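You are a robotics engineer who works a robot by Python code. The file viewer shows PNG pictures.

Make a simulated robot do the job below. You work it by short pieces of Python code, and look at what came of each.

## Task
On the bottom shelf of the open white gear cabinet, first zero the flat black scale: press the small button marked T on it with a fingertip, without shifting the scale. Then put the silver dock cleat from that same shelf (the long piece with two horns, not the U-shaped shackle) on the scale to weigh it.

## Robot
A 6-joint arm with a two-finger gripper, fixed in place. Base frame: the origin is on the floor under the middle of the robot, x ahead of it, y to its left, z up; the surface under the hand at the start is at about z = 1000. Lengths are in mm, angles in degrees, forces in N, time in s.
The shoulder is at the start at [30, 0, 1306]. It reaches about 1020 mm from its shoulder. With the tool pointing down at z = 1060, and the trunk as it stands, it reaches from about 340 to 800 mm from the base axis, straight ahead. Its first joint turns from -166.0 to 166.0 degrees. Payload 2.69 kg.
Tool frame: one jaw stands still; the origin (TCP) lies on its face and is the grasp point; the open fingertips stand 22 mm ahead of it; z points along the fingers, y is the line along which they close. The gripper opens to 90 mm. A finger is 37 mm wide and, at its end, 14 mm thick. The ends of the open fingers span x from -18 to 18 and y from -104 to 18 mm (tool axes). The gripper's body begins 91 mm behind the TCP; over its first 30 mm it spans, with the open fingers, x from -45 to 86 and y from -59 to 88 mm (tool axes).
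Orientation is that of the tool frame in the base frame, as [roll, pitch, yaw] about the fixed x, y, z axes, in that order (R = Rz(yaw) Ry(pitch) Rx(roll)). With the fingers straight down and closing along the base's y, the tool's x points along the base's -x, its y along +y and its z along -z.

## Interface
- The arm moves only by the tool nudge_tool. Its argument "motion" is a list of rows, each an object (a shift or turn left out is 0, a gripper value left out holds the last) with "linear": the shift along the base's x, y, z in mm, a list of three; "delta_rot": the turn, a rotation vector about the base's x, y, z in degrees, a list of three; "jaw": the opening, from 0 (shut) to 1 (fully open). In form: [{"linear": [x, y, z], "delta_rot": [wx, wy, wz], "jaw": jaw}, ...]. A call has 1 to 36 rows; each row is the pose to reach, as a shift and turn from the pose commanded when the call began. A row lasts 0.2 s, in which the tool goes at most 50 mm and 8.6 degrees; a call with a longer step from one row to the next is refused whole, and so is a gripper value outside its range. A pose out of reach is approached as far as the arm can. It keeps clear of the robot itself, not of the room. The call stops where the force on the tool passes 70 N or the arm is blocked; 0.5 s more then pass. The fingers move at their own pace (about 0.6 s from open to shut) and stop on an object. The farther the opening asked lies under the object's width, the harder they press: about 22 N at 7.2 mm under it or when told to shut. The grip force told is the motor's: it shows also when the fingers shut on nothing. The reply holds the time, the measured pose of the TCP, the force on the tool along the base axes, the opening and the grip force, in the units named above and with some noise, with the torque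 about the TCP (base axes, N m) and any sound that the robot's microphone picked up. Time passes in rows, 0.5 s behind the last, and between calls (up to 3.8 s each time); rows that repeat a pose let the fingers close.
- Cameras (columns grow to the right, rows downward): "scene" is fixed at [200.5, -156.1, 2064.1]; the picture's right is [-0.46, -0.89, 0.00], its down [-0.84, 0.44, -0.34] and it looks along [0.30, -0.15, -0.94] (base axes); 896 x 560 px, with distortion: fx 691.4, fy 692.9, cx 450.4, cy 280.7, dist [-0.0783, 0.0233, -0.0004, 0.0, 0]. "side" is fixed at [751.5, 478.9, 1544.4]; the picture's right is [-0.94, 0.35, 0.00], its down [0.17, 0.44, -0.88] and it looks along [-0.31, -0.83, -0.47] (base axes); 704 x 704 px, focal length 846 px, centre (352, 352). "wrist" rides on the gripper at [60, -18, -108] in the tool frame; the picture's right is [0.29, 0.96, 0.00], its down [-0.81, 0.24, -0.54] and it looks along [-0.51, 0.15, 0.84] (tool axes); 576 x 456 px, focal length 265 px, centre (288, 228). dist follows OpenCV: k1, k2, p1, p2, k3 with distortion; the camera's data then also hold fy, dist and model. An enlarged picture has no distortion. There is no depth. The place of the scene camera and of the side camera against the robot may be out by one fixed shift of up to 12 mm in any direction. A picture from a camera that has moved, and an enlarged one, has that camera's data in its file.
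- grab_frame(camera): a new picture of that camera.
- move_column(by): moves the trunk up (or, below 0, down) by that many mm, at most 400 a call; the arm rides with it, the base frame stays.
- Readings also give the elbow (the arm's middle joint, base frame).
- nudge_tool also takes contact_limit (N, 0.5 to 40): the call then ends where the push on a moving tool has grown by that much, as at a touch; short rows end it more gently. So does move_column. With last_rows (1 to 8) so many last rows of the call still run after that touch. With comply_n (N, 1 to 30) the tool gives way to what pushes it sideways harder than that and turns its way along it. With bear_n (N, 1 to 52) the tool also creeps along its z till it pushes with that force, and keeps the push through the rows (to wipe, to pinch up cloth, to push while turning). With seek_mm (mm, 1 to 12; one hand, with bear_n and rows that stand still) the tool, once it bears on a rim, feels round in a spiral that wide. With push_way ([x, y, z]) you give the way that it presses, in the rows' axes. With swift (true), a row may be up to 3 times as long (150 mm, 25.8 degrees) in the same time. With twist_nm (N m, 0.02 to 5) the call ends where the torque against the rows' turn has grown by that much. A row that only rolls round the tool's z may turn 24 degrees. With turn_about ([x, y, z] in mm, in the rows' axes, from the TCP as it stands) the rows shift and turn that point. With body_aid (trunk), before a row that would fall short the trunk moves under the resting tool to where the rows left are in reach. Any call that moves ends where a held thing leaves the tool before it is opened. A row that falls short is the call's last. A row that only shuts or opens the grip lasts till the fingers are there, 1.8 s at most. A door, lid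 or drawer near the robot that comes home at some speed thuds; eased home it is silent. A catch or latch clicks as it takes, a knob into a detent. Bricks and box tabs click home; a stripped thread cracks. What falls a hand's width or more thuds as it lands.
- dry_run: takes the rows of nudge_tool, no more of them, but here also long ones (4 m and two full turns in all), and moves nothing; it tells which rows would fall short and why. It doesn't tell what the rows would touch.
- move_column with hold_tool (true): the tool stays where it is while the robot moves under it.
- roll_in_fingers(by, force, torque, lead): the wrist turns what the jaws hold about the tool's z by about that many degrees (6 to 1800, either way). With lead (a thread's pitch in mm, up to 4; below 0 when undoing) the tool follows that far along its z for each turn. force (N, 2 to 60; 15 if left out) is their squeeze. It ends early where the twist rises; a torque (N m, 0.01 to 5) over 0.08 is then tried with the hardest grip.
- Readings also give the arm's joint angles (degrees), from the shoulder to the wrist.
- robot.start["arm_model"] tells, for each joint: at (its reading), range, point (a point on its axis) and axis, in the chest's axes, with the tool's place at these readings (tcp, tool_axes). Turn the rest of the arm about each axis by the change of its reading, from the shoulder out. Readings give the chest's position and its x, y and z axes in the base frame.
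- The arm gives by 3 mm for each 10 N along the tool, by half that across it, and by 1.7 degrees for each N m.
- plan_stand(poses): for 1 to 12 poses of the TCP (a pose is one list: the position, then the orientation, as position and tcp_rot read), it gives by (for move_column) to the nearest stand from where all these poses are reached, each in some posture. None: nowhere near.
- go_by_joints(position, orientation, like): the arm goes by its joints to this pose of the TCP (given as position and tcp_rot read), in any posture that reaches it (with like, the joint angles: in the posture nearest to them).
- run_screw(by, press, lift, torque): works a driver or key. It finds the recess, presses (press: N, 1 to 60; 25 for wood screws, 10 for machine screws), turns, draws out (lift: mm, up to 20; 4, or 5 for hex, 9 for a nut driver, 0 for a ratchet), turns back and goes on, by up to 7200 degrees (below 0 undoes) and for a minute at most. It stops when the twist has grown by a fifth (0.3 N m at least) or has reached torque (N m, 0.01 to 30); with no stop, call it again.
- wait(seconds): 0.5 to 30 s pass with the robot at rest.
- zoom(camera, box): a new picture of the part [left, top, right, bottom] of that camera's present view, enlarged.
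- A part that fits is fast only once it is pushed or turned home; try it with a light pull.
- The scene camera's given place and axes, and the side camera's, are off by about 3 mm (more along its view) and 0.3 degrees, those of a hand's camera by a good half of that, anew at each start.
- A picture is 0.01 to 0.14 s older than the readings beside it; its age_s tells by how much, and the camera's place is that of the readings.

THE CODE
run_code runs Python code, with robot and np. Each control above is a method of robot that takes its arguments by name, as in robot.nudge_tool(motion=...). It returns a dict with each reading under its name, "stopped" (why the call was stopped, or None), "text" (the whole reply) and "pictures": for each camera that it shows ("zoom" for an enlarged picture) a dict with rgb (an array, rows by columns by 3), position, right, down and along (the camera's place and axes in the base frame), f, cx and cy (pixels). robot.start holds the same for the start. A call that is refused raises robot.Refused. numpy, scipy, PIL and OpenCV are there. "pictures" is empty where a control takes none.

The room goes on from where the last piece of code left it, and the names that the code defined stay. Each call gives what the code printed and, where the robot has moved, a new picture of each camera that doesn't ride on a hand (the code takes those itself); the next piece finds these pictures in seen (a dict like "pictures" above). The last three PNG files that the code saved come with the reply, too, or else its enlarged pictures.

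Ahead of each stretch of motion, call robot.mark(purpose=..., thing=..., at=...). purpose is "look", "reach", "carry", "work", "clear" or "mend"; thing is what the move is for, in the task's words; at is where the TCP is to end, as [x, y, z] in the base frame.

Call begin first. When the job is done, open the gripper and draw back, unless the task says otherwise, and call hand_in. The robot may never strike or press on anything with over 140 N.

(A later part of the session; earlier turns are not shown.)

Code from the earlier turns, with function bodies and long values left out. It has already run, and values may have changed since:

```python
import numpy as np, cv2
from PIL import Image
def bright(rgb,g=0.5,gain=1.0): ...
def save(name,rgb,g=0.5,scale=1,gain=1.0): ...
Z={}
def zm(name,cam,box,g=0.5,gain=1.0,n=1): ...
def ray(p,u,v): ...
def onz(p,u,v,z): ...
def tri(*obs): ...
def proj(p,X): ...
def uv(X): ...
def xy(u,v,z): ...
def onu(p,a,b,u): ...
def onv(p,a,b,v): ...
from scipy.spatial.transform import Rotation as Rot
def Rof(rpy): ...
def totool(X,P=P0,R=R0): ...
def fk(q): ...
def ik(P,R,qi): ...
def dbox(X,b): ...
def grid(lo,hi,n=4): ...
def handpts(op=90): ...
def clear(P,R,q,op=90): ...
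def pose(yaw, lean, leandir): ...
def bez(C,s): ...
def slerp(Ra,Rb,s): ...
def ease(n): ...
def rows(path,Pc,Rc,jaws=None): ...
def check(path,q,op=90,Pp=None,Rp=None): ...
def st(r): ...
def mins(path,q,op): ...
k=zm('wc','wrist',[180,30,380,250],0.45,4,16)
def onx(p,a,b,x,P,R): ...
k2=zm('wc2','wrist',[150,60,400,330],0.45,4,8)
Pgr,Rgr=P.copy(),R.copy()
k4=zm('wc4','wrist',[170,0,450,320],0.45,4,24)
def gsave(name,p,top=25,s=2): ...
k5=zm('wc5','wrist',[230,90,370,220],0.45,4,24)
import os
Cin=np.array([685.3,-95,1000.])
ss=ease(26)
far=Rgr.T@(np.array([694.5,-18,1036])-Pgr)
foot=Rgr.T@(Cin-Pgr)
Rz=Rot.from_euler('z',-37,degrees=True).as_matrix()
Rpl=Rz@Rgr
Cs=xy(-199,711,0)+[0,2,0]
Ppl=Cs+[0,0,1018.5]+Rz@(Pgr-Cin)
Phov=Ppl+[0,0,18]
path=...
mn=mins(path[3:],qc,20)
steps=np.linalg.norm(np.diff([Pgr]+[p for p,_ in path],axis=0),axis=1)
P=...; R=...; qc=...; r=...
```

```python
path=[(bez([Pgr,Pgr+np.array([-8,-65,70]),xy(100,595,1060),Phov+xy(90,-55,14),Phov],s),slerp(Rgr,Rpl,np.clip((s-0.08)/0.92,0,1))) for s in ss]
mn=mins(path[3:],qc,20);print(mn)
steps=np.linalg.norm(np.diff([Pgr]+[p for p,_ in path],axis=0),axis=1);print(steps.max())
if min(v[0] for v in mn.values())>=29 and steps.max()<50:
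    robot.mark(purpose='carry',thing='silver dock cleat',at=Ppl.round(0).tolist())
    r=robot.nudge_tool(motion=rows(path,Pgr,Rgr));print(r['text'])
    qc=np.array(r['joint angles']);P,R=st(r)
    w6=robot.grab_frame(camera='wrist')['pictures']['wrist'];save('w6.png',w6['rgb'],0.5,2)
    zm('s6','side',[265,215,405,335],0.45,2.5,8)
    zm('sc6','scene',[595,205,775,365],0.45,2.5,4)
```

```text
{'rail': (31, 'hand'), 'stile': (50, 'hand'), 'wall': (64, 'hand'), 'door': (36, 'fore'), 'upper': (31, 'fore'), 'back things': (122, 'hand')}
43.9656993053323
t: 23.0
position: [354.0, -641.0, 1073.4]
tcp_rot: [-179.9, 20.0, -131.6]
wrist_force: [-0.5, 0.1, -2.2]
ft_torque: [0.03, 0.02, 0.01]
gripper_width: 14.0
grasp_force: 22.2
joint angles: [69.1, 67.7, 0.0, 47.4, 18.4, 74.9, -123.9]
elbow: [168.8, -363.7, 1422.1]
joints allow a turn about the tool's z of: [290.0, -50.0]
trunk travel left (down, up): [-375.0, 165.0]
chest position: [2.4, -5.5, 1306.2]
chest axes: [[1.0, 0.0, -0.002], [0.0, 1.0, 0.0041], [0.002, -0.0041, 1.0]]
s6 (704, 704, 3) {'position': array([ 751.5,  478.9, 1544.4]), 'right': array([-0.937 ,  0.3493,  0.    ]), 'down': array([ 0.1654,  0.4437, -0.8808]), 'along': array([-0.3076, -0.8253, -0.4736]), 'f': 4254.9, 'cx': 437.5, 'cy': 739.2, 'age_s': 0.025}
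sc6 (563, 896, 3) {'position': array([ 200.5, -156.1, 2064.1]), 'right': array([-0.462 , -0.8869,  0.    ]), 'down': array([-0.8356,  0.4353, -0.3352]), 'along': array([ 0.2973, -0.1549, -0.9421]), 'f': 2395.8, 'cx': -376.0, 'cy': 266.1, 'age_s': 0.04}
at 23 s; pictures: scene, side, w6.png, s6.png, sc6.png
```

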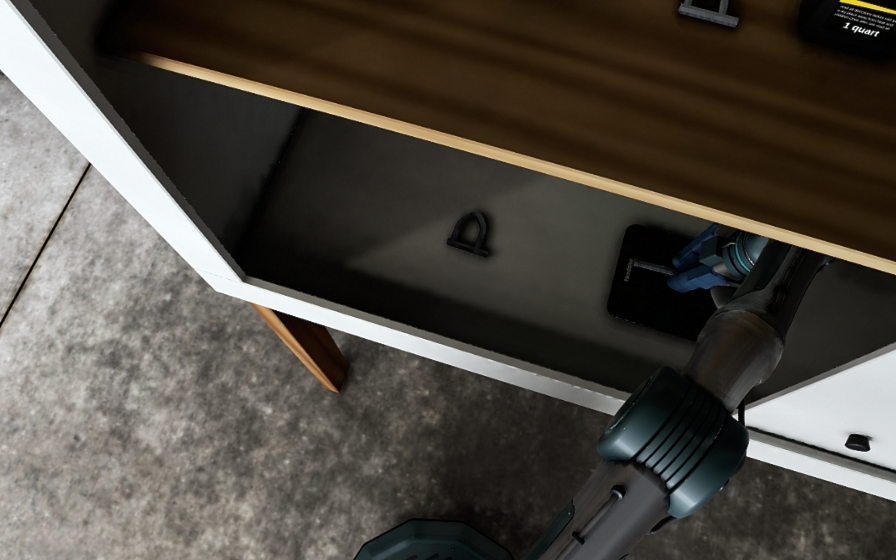

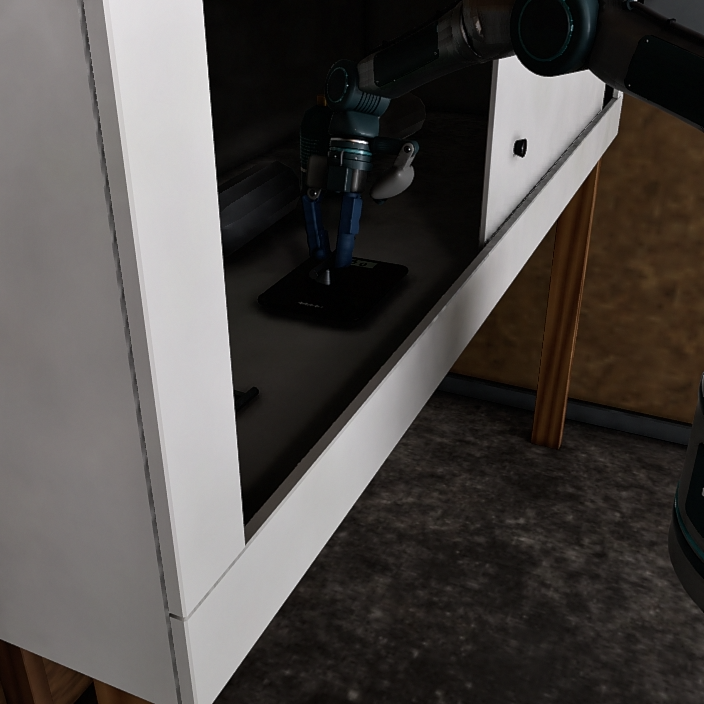

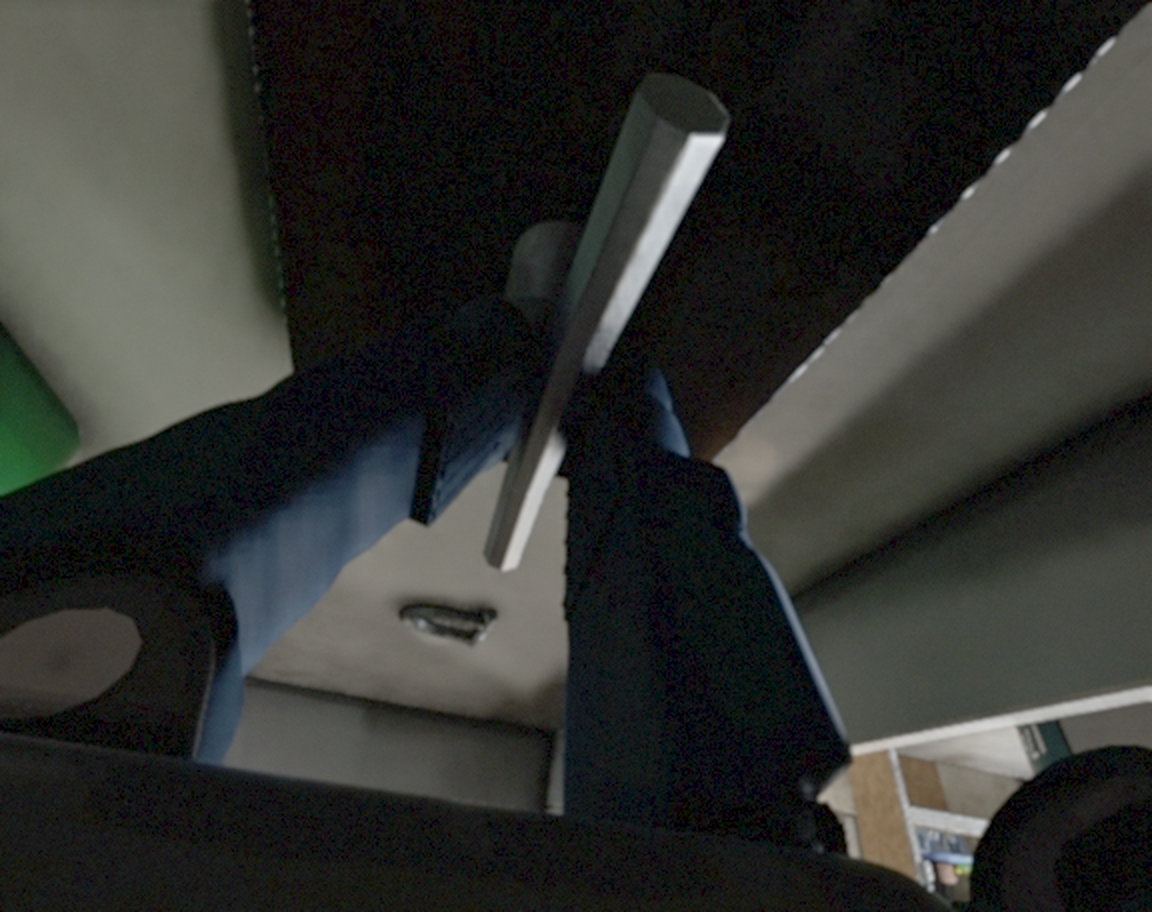

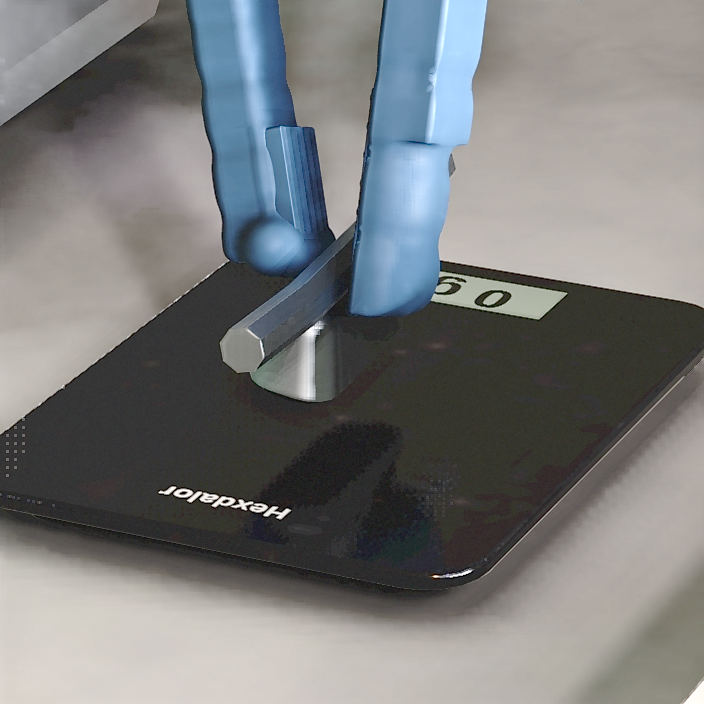

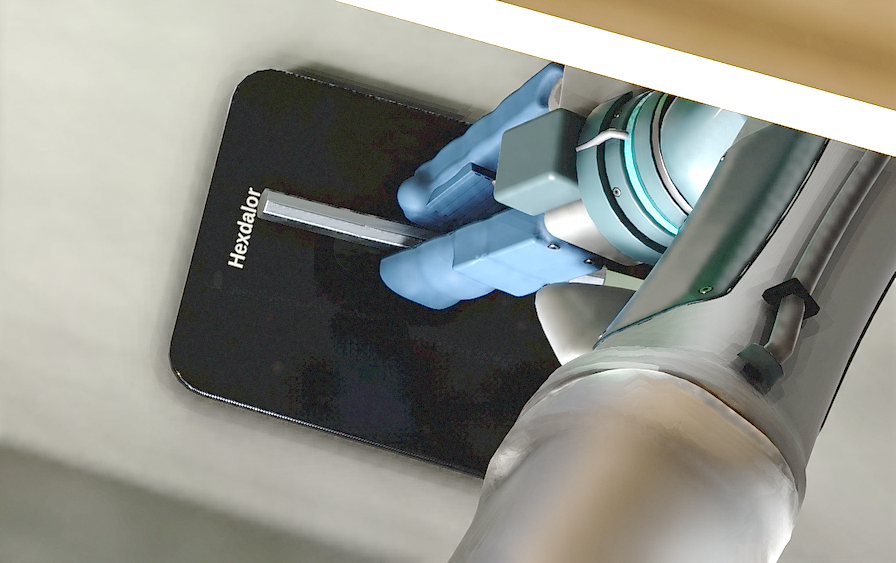

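```python
s6=Z['s6'];sc6=Z['sc6']
A_,e=tri((s6,243,350),(sc6,263,205),(w6,250,281));print('far',A_,e)
B_,e=tri((sc6,604,277),(w6,341,51.5));print('near',B_,e,np.linalg.norm(A_-B_),np.degrees(np.arcsin((A_-B_)[2]/np.linalg.norm(A_-B_))))
def ang(p,pl,ax,vs):
    ax=ax/np.linalg.norm(ax);sd=np.cross(ax,[0,0,1]);sd/=np.linalg.norm(sd);up=np.cross(sd,ax);o_=[]
    for a,b in vs:
        o,d=ray(p,a,b);X=o+d*((pl-o)@ax)/(d@ax);o_.append([(X-pl)@sd,(X-pl)@up])
    o_=np.array(o_);dd=np.diff(o_,axis=0)
    return o_.round(1).tolist(),np.degrees(np.arctan2(dd[:,1],dd[:,0])).round(0)
print('before',ang(k,np.array([681.5,-171.3,1035.5]),np.array([.085,.996,0]),[(597/2,105/2),(632/2,128/2),(681/2,135/2)]))
print('now',ang(w6,B_,A_-B_,[(640/2,93/2),(657/2,114/2),(690/2,132/2),(723/2,134/2)]))
zm('s7','side',[300,255,350,305],0.45,3,10)
zm('w7','wrist',[305,22,380,82],0.45,2,8)
```

```text
far [ 410.8 -585.1 1069.9] [2.8, 2.2, 1.1]
near [ 310.  -696.9 1074.6] [0.1, 0.1] 150.6053451906671 -1.788342192488983
before ([[4.7, 7.1], [0.5, 9.8], [-4.8, 7.2]], array([ 147., -154.]))
now ([[5.6, 1.7], [3.2, 6.1], [-1.1, 7.7], [-5.7, 4.6]], array([ 119.,  160., -146.]))
s7 (704, 704, 3) {'position': array([ 751.5,  478.9, 1544.4]), 'right': array([-0.937 ,  0.3493,  0.    ]), 'down': array([ 0.1654,  0.4437, -0.8808]), 'along': array([-0.3076, -0.8253, -0.4736]), 'f': 11913.7, 'cx': 732.2, 'cy': 1365.8, 'age_s': 0.025}
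w7 (456, 576, 3) {'position': array([ 304. , -722.5, 1154.4]), 'right': array([-0.8956,  0.4336, -0.0994]), 'down': array([0.2002, 0.5922, 0.7805]), 'along': array([ 0.3973,  0.6792, -0.6171]), 'f': 2014.0, 'cx': -126.2, 'cy': 1565.6, 'age_s': 0.033}
at 23 s; pictures: s7.png, w7.png
```

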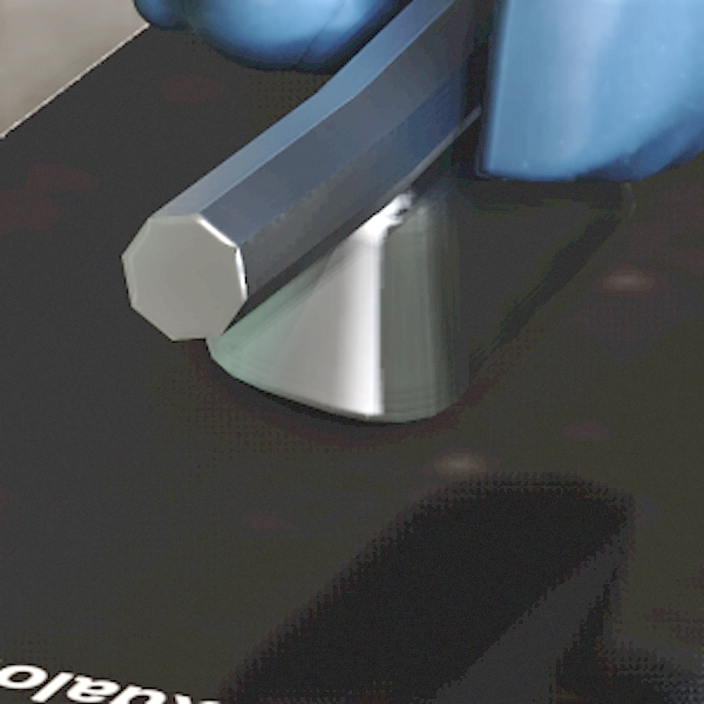

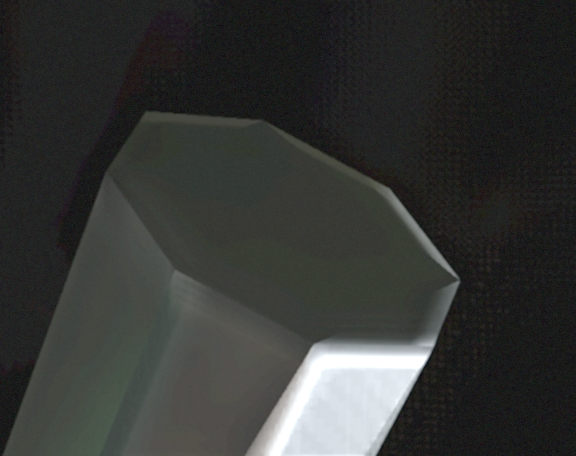

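```python
w7=Z['w7']
vs=[(107,172),(175,270),(313,344),(433,347),(459,280),(389,188),(262,121),(146,112)]
ax=(A_-B_)/np.linalg.norm(A_-B_)
o_,_=ang(w7,B_,ax,vs);o_=np.array(o_);o_-=o_.mean(0);an=np.degrees(np.arctan2(o_[:,1],o_[:,0]));print(an.round(0))
roll=np.mean((an-45*np.arange(8)+180)%360-180);print('roll',roll)
roll=float(np.clip(roll,0,10))
sd=np.cross(ax,[0,0,1]);sd/=np.linalg.norm(sd)
Rfix=Rot.from_rotvec(ax*np.radians(roll)).as_matrix()
Rfix=Rot.from_rotvec(sd*np.radians(1.5)).as_matrix()@Rfix
print('axis after',Rfix@ax,'up after',Rfix@np.array([0,0,1]),sd)
upc=Rfix.T@np.array([0,0,1.])
F=(A_+B_)/2-upc*35.5;print('foot',F,uv(F))
Fend=np.array([F[0],F[1],1018.3]);drop=F[2]-1018.3
path=[]
for s,dz in [(0.2,2),(0.45,5),(0.7,8),(0.9,11),(1,13)]+[(1,z) for z in np.arange(14.2,27,1.2)]:
    Rs=slerp(np.eye(3),Rfix,s)
    path.append((F-[0,0,dz*drop/18.4 if s<1 else dz+drop-18.4]+Rs@(P-F),Rs@R))
print(mins(path[::3],qc,45))
m=rows(path,P,R);d=robot.dry_run(motion=m)['text'];print(d)
if 'every row' in d:
    robot.mark(purpose='carry',thing='silver dock cleat',at=(Fend+Rfix@(P-F)).round(0).tolist())
    r=robot.nudge_tool(motion=m,contact_limit=3);print(r['text'])
    print('expected',Fend+Rfix@(P-F))
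    P,R=st(r);qc=np.array(r['joint angles'])
    zm('s8','side',[285,240,385,320],0.45,2.5,8)
```

```text
[  11.   61.   95.  133. -171. -120.  -85.  -45.]
roll 7.418649193117059
axis after [ 0.66961663  0.74268987 -0.0050325 ] up after [ 0.07829247 -0.10589166  0.9912907 ] [ 0.74269928 -0.66962511  0.        ]
foot [ 363.18820861 -644.75261247 1037.05918028] [-199.1  712.7 1037.1]
{'rail': (114, 'hand'), 'stile': (499, 'elbow'), 'wall': (563, 'elbow'), 'door': (38, 'fore'), 'upper': (74, 'fore'), 'back things': (106, 'hand')}
every row is in reach
t: 25.5
position: [356.6, -646.6, 1057.6]
tcp_rot: [171.9, 21.2, -134.7]
wrist_force: [-0.2, 0.0, 0.1]
ft_torque: [0.02, -0.03, 0.03]
gripper_width: 14.0
grasp_force: 21.8
joint angles: [68.5, 81.5, 0.0, 21.4, 15.8, 93.0, -116.7]
elbow: [181.6, -377.2, 1326.5]
joints allow a turn about the tool's z of: [280.0, -50.0]
trunk travel left (down, up): [-375.0, 165.0]
chest position: [2.5, -5.3, 1306.2]
chest axes: [[1.0, 0.0, -0.002], [0.0, 1.0, 0.004], [0.002, -0.004, 1.0]]
stopped in row 10: the force on the tool changed by as much as was asked; the commanded pose now lies on the row's line, as far along as the tool got
expected [ 356.89802605 -644.88607914 1055.44264726]
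s8 (704, 704, 3) {'position': array([ 751.5,  478.9, 1544.4]), 'right': array([-0.937 ,  0.3493,  0.    ]), 'down': array([ 0.1654,  0.4437, -0.8808]), 'along': array([-0.3076, -0.8253, -0.4736]), 'f': 5956.8, 'cx': 471.7, 'cy': 858.9, 'age_s': 0.046}
at 26 s; pictures: scene, side, s8.png
```

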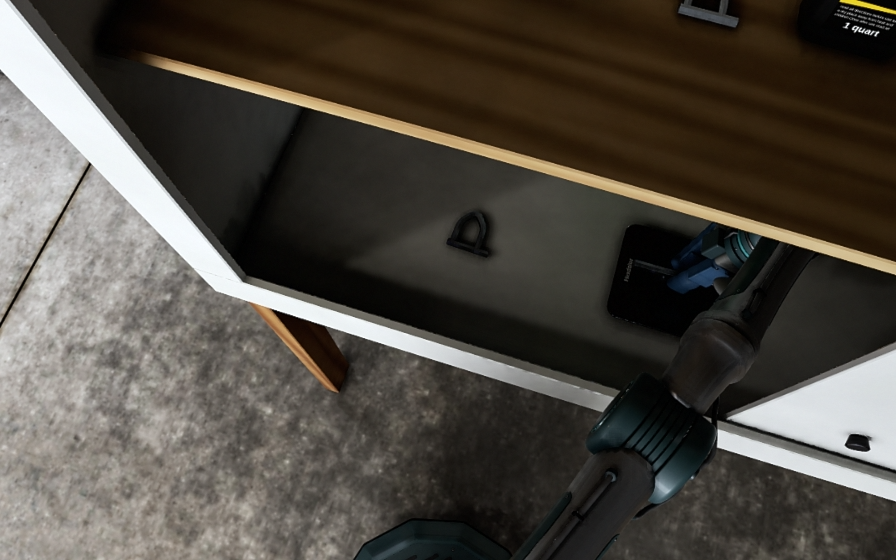

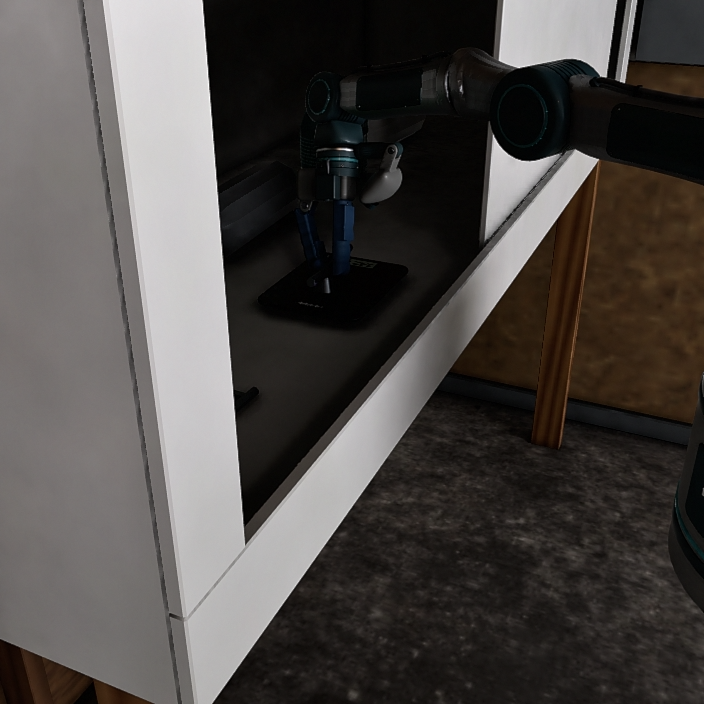

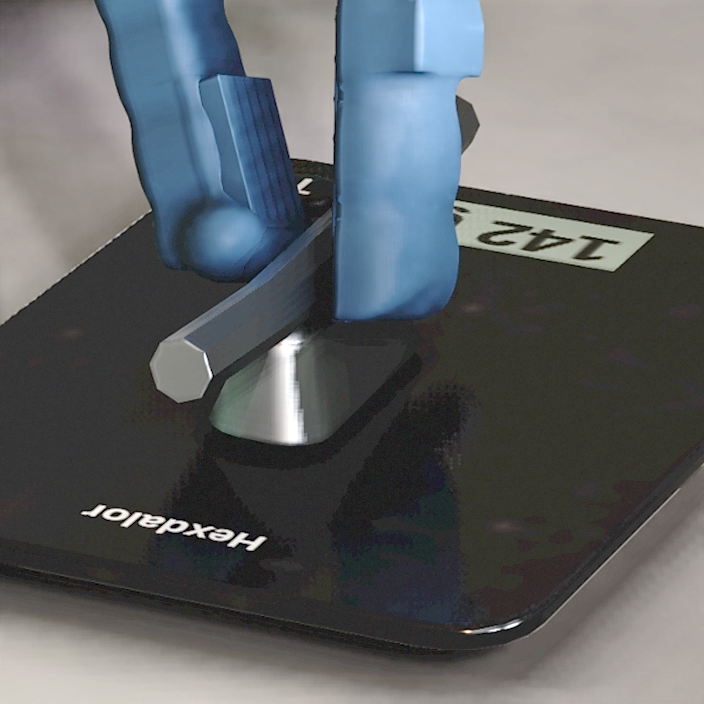

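```python
Rend=pose(215,14,170)
Pend=xy(-85,555,1150)
P1=P+R@np.array([0,4,-4])
ss=ease(14)
path=[(P,R),(P,R),(P1,R)]+[(bez([P1,P1+xy(-8,-4,75),xy(-165,650,1125),Pend],s),slerp(R,Rend,np.clip((s-0.1)/0.9,0,1))) for s in ss]
jw=[0.42,0.42,0.42]+[0.42+0.58*float(np.clip((s-0.3)/0.6,0,1)) for s in ss]
mn=mins(path,qc,90);print(mn)
for (p,R_),j in zip(path,jw):
    op=j*90
    print(uv(p),round(j,2),'fixed',uv(p+R_@np.array([18,0,22])),'moving',uv(p+R_@np.array([20,-op,22 if op<55 else 12])))
m=rows(path,P,R,jw);d=robot.dry_run(motion=m)['text'];print(d)
```

```text
{'rail': (50, 'hand'), 'stile': (443, 'elbow'), 'wall': (505, 'elbow'), 'door': (38, 'hand'), 'upper': (76, 'wrist'), 'back things': (63, 'hand')}
[-205.1  709.4 1057.6] 0.42 fixed [-214.   706.3 1030.8] moving [-213.7  743.7 1025.1]
[-205.1  709.4 1057.6] 0.42 fixed [-214.   706.3 1030.8] moving [-213.7  743.7 1025.1]
[-206.7  706.  1061.8] 0.42 fixed [-215.6  702.9 1035. ] moving [-215.4  740.4 1029.3]
[-207.2  705.6 1067.1] 0.42 fixed [-216.1  702.6 1040.3] moving [-215.9  740.  1034.6]
[-207.6  704.5 1076. ] 0.42 fixed [-216.5  701.4 1049.2] moving [-216.2  738.9 1043.5]
[-207.  702. 1087.] 0.42 fixed [-216.1  699.1 1060.2] moving [-216.2  736.6 1054.9]
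[-204.5  697.3 1098.4] 0.42 fixed [-214.   694.9 1071.8] moving [-215.   732.5 1067.4]
[-199.2  689.8 1109. ] 0.42 fixed [-209.3  687.9 1082.5] moving [-211.3  725.6 1079.2]
[-190.7  678.9 1117.8] 0.51 fixed [-201.4  677.6 1091.5] moving [-204.7  723.6 1089.2]
[-178.9  664.6 1124.7] 0.61 fixed [-190.2  663.9 1098.6] moving [-198.1  718.7 1107.5]
[-164.2  647.4 1129.9] 0.71 fixed [-176.1  647.2 1104.1] moving [-186.2  710.4 1115.4]
[-147.7  628.3 1134.2] 0.81 fixed [-160.3  628.6 1108.7] moving [-172.7  699.6 1122.8]
[-130.7  608.6 1138.1] 0.9 fixed [-143.8  609.3 1112.9] moving [-158.8  687.3 1130. ]
[-114.6  589.9 1141.8] 0.97 fixed [-128.3  590.9 1116.9] moving [-145.6  674.7 1137.2]
[-100.9  573.8 1145.4] 1.0 fixed [-115.   575.1 1120.7] moving [-133.8  660.8 1143.2]
[ -90.8  561.9 1148.2] 1.0 fixed [-105.1  563.3 1123.7] moving [-124.7  648.4 1147.7]
[ -85.  555. 1150.] 1.0 fixed [ -99.5  556.5 1125.6] moving [-119.5  641.3 1150.3]
every row is in reach
at 26 s; pictures: scene, side
```

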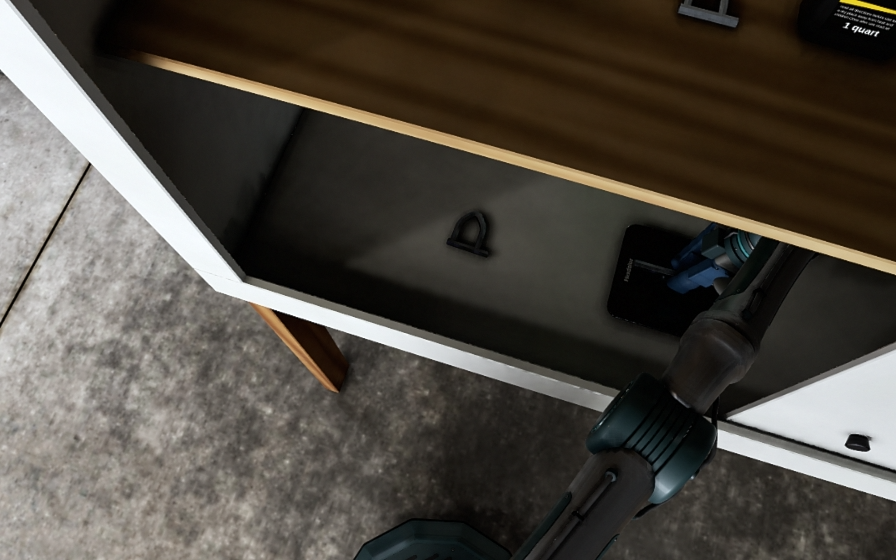

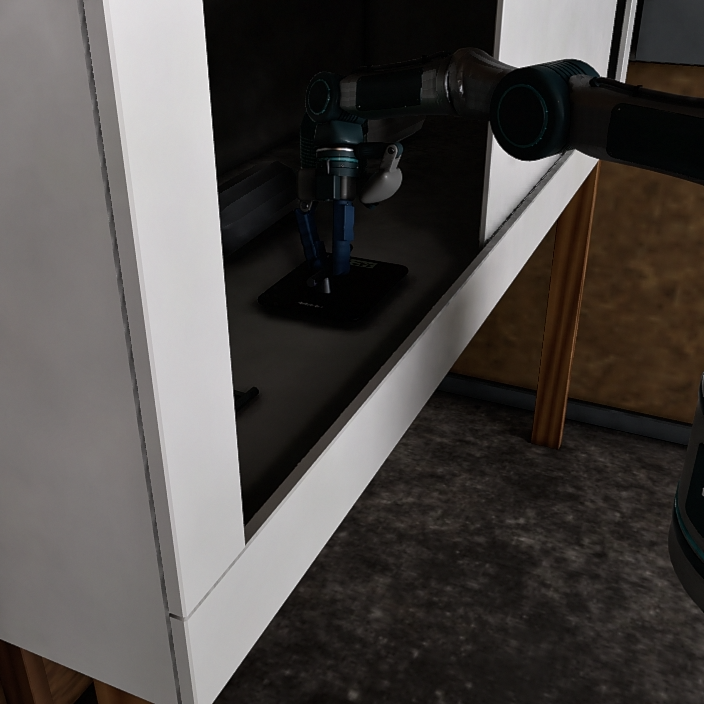

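```python
Pend=xy(-60,555,1150)
path=[(P,R),(P,R),(P1,R)]+[(bez([P1,P1+xy(-8,-4,75),xy(-145,650,1125),Pend],s),slerp(R,Rend,np.clip((s-0.1)/0.9,0,1))) for s in ss]
mn=mins(path,qc,90);print(mn)
if min(v[0] for v in mn.values())>=35:
    robot.mark(purpose='clear',thing='silver dock cleat',at=Pend.round(0).tolist())
    r=robot.nudge_tool(motion=rows(path,P,R,jw));print(r['text'])
    zm('e1','side',[245,220,425,350],0.5,1.5,4)
    zm('e2','scene',[595,205,775,365],0.5,1.5,4)
    w9=robot.grab_frame(camera='wrist')['pictures']['wrist'];save('w9.png',w9['rgb'],0.5,1.5)
```

```text
{'rail': (49, 'elbow'), 'stile': (428, 'elbow'), 'wall': (490, 'elbow'), 'door': (40, 'fore'), 'upper': (76, 'wrist'), 'back things': (63, 'hand')}
t: 29.6
position: [348.4, -432.2, 1150.5]
tcp_rot: [-170.0, 9.5, -144.2]
wrist_force: [-0.2, -0.3, -0.5]
ft_torque: [0.01, 0.0, -0.02]
gripper_width: 89.7
grasp_force: 0.0
joint angles: [58.2, 27.8, 0.0, 112.6, 19.8, 31.5, -109.4]
elbow: [149.1, -191.1, 1646.3]
joints allow a turn about the tool's z of: [280.0, -60.0]
trunk travel left (down, up): [-375.0, 165.0]
chest position: [1.9, -3.2, 1306.3]
chest axes: [[1.0, 0.0, -0.0018], [0.0, 1.0, 0.0022], [0.0018, -0.0022, 1.0]]
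e1 (704, 704, 3) {'position': array([ 751.5,  478.9, 1544.4]), 'right': array([-0.937 ,  0.3493,  0.    ]), 'down': array([ 0.1654,  0.4437, -0.8808]), 'along': array([-0.3076, -0.8253, -0.4736]), 'f': 3309.4, 'cx': 418.5, 'cy': 614.0, 'age_s': 0.033}
e2 (563, 896, 3) {'position': array([ 200.5, -156.1, 2064.1]), 'right': array([-0.462 , -0.8869,  0.    ]), 'down': array([-0.8356,  0.4353, -0.3352]), 'along': array([ 0.2973, -0.1549, -0.9421]), 'f': 2395.8, 'cx': -376.0, 'cy': 266.1, 'age_s': 0.048}
at 30 s; pictures: scene, side, e1.png, e2.png, w9.png
```

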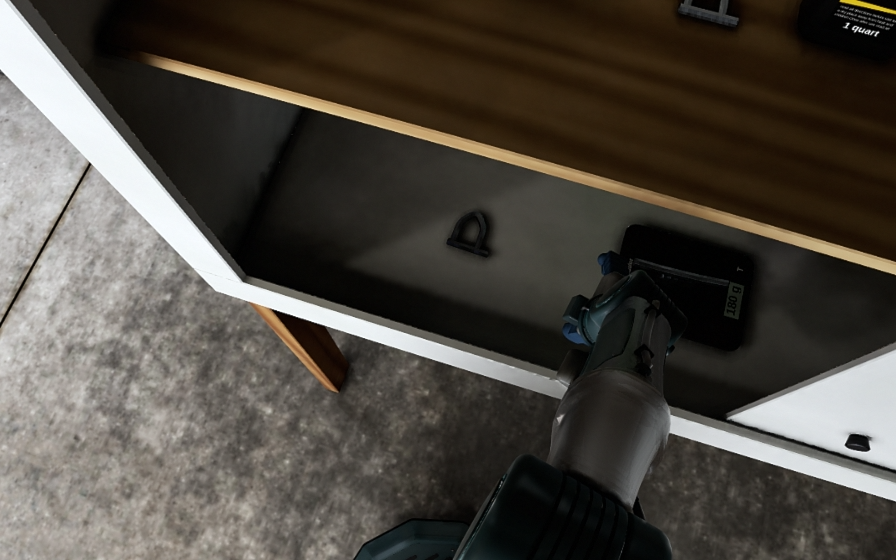

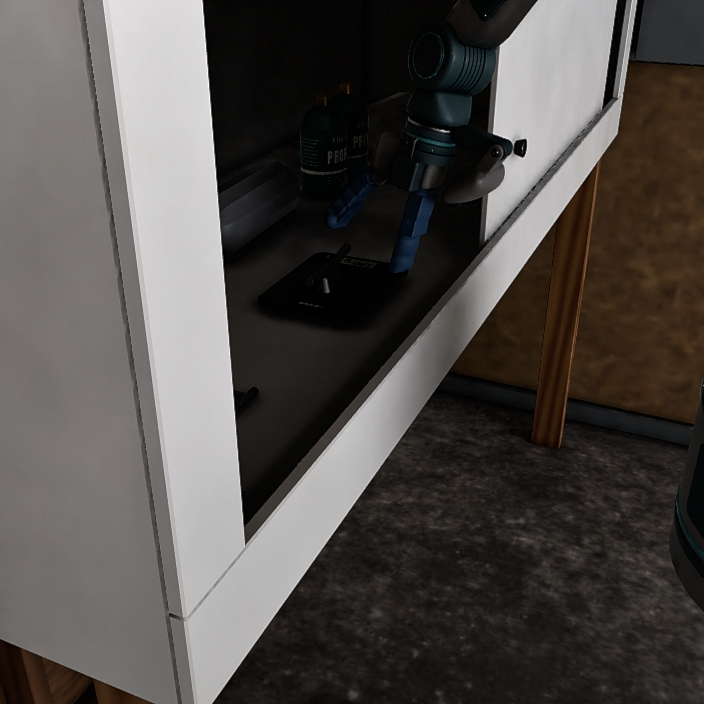

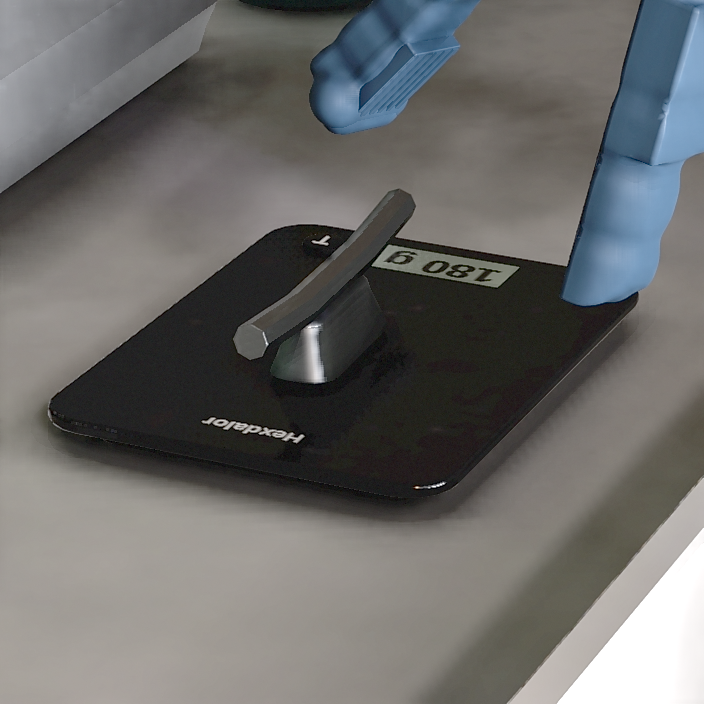

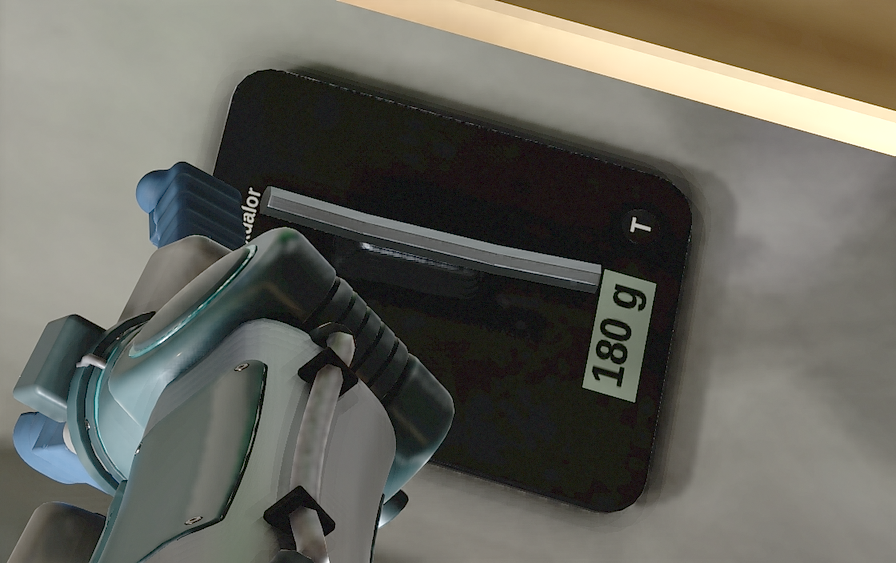

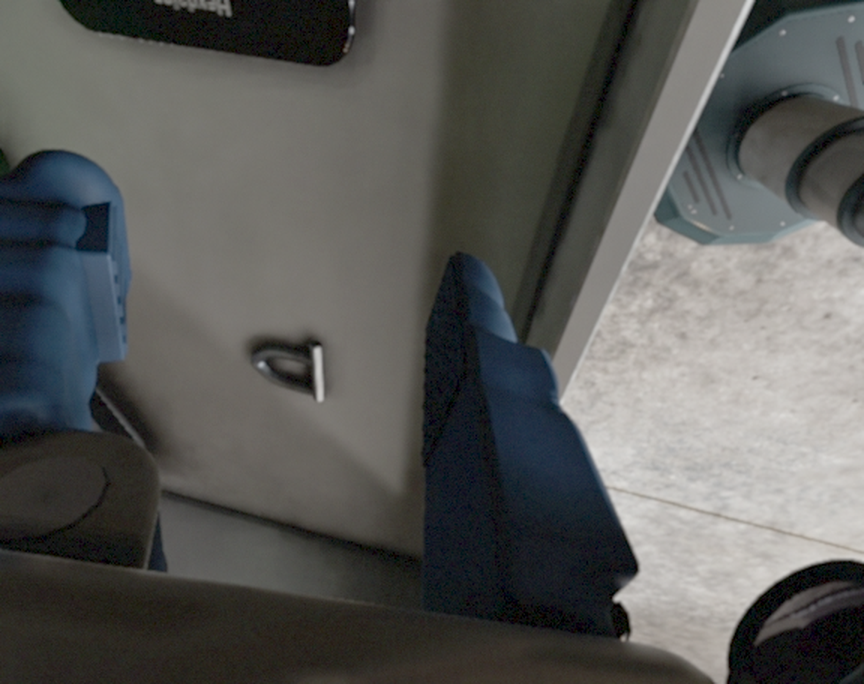

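Request:
hand_in()

```text
Handed in.
```

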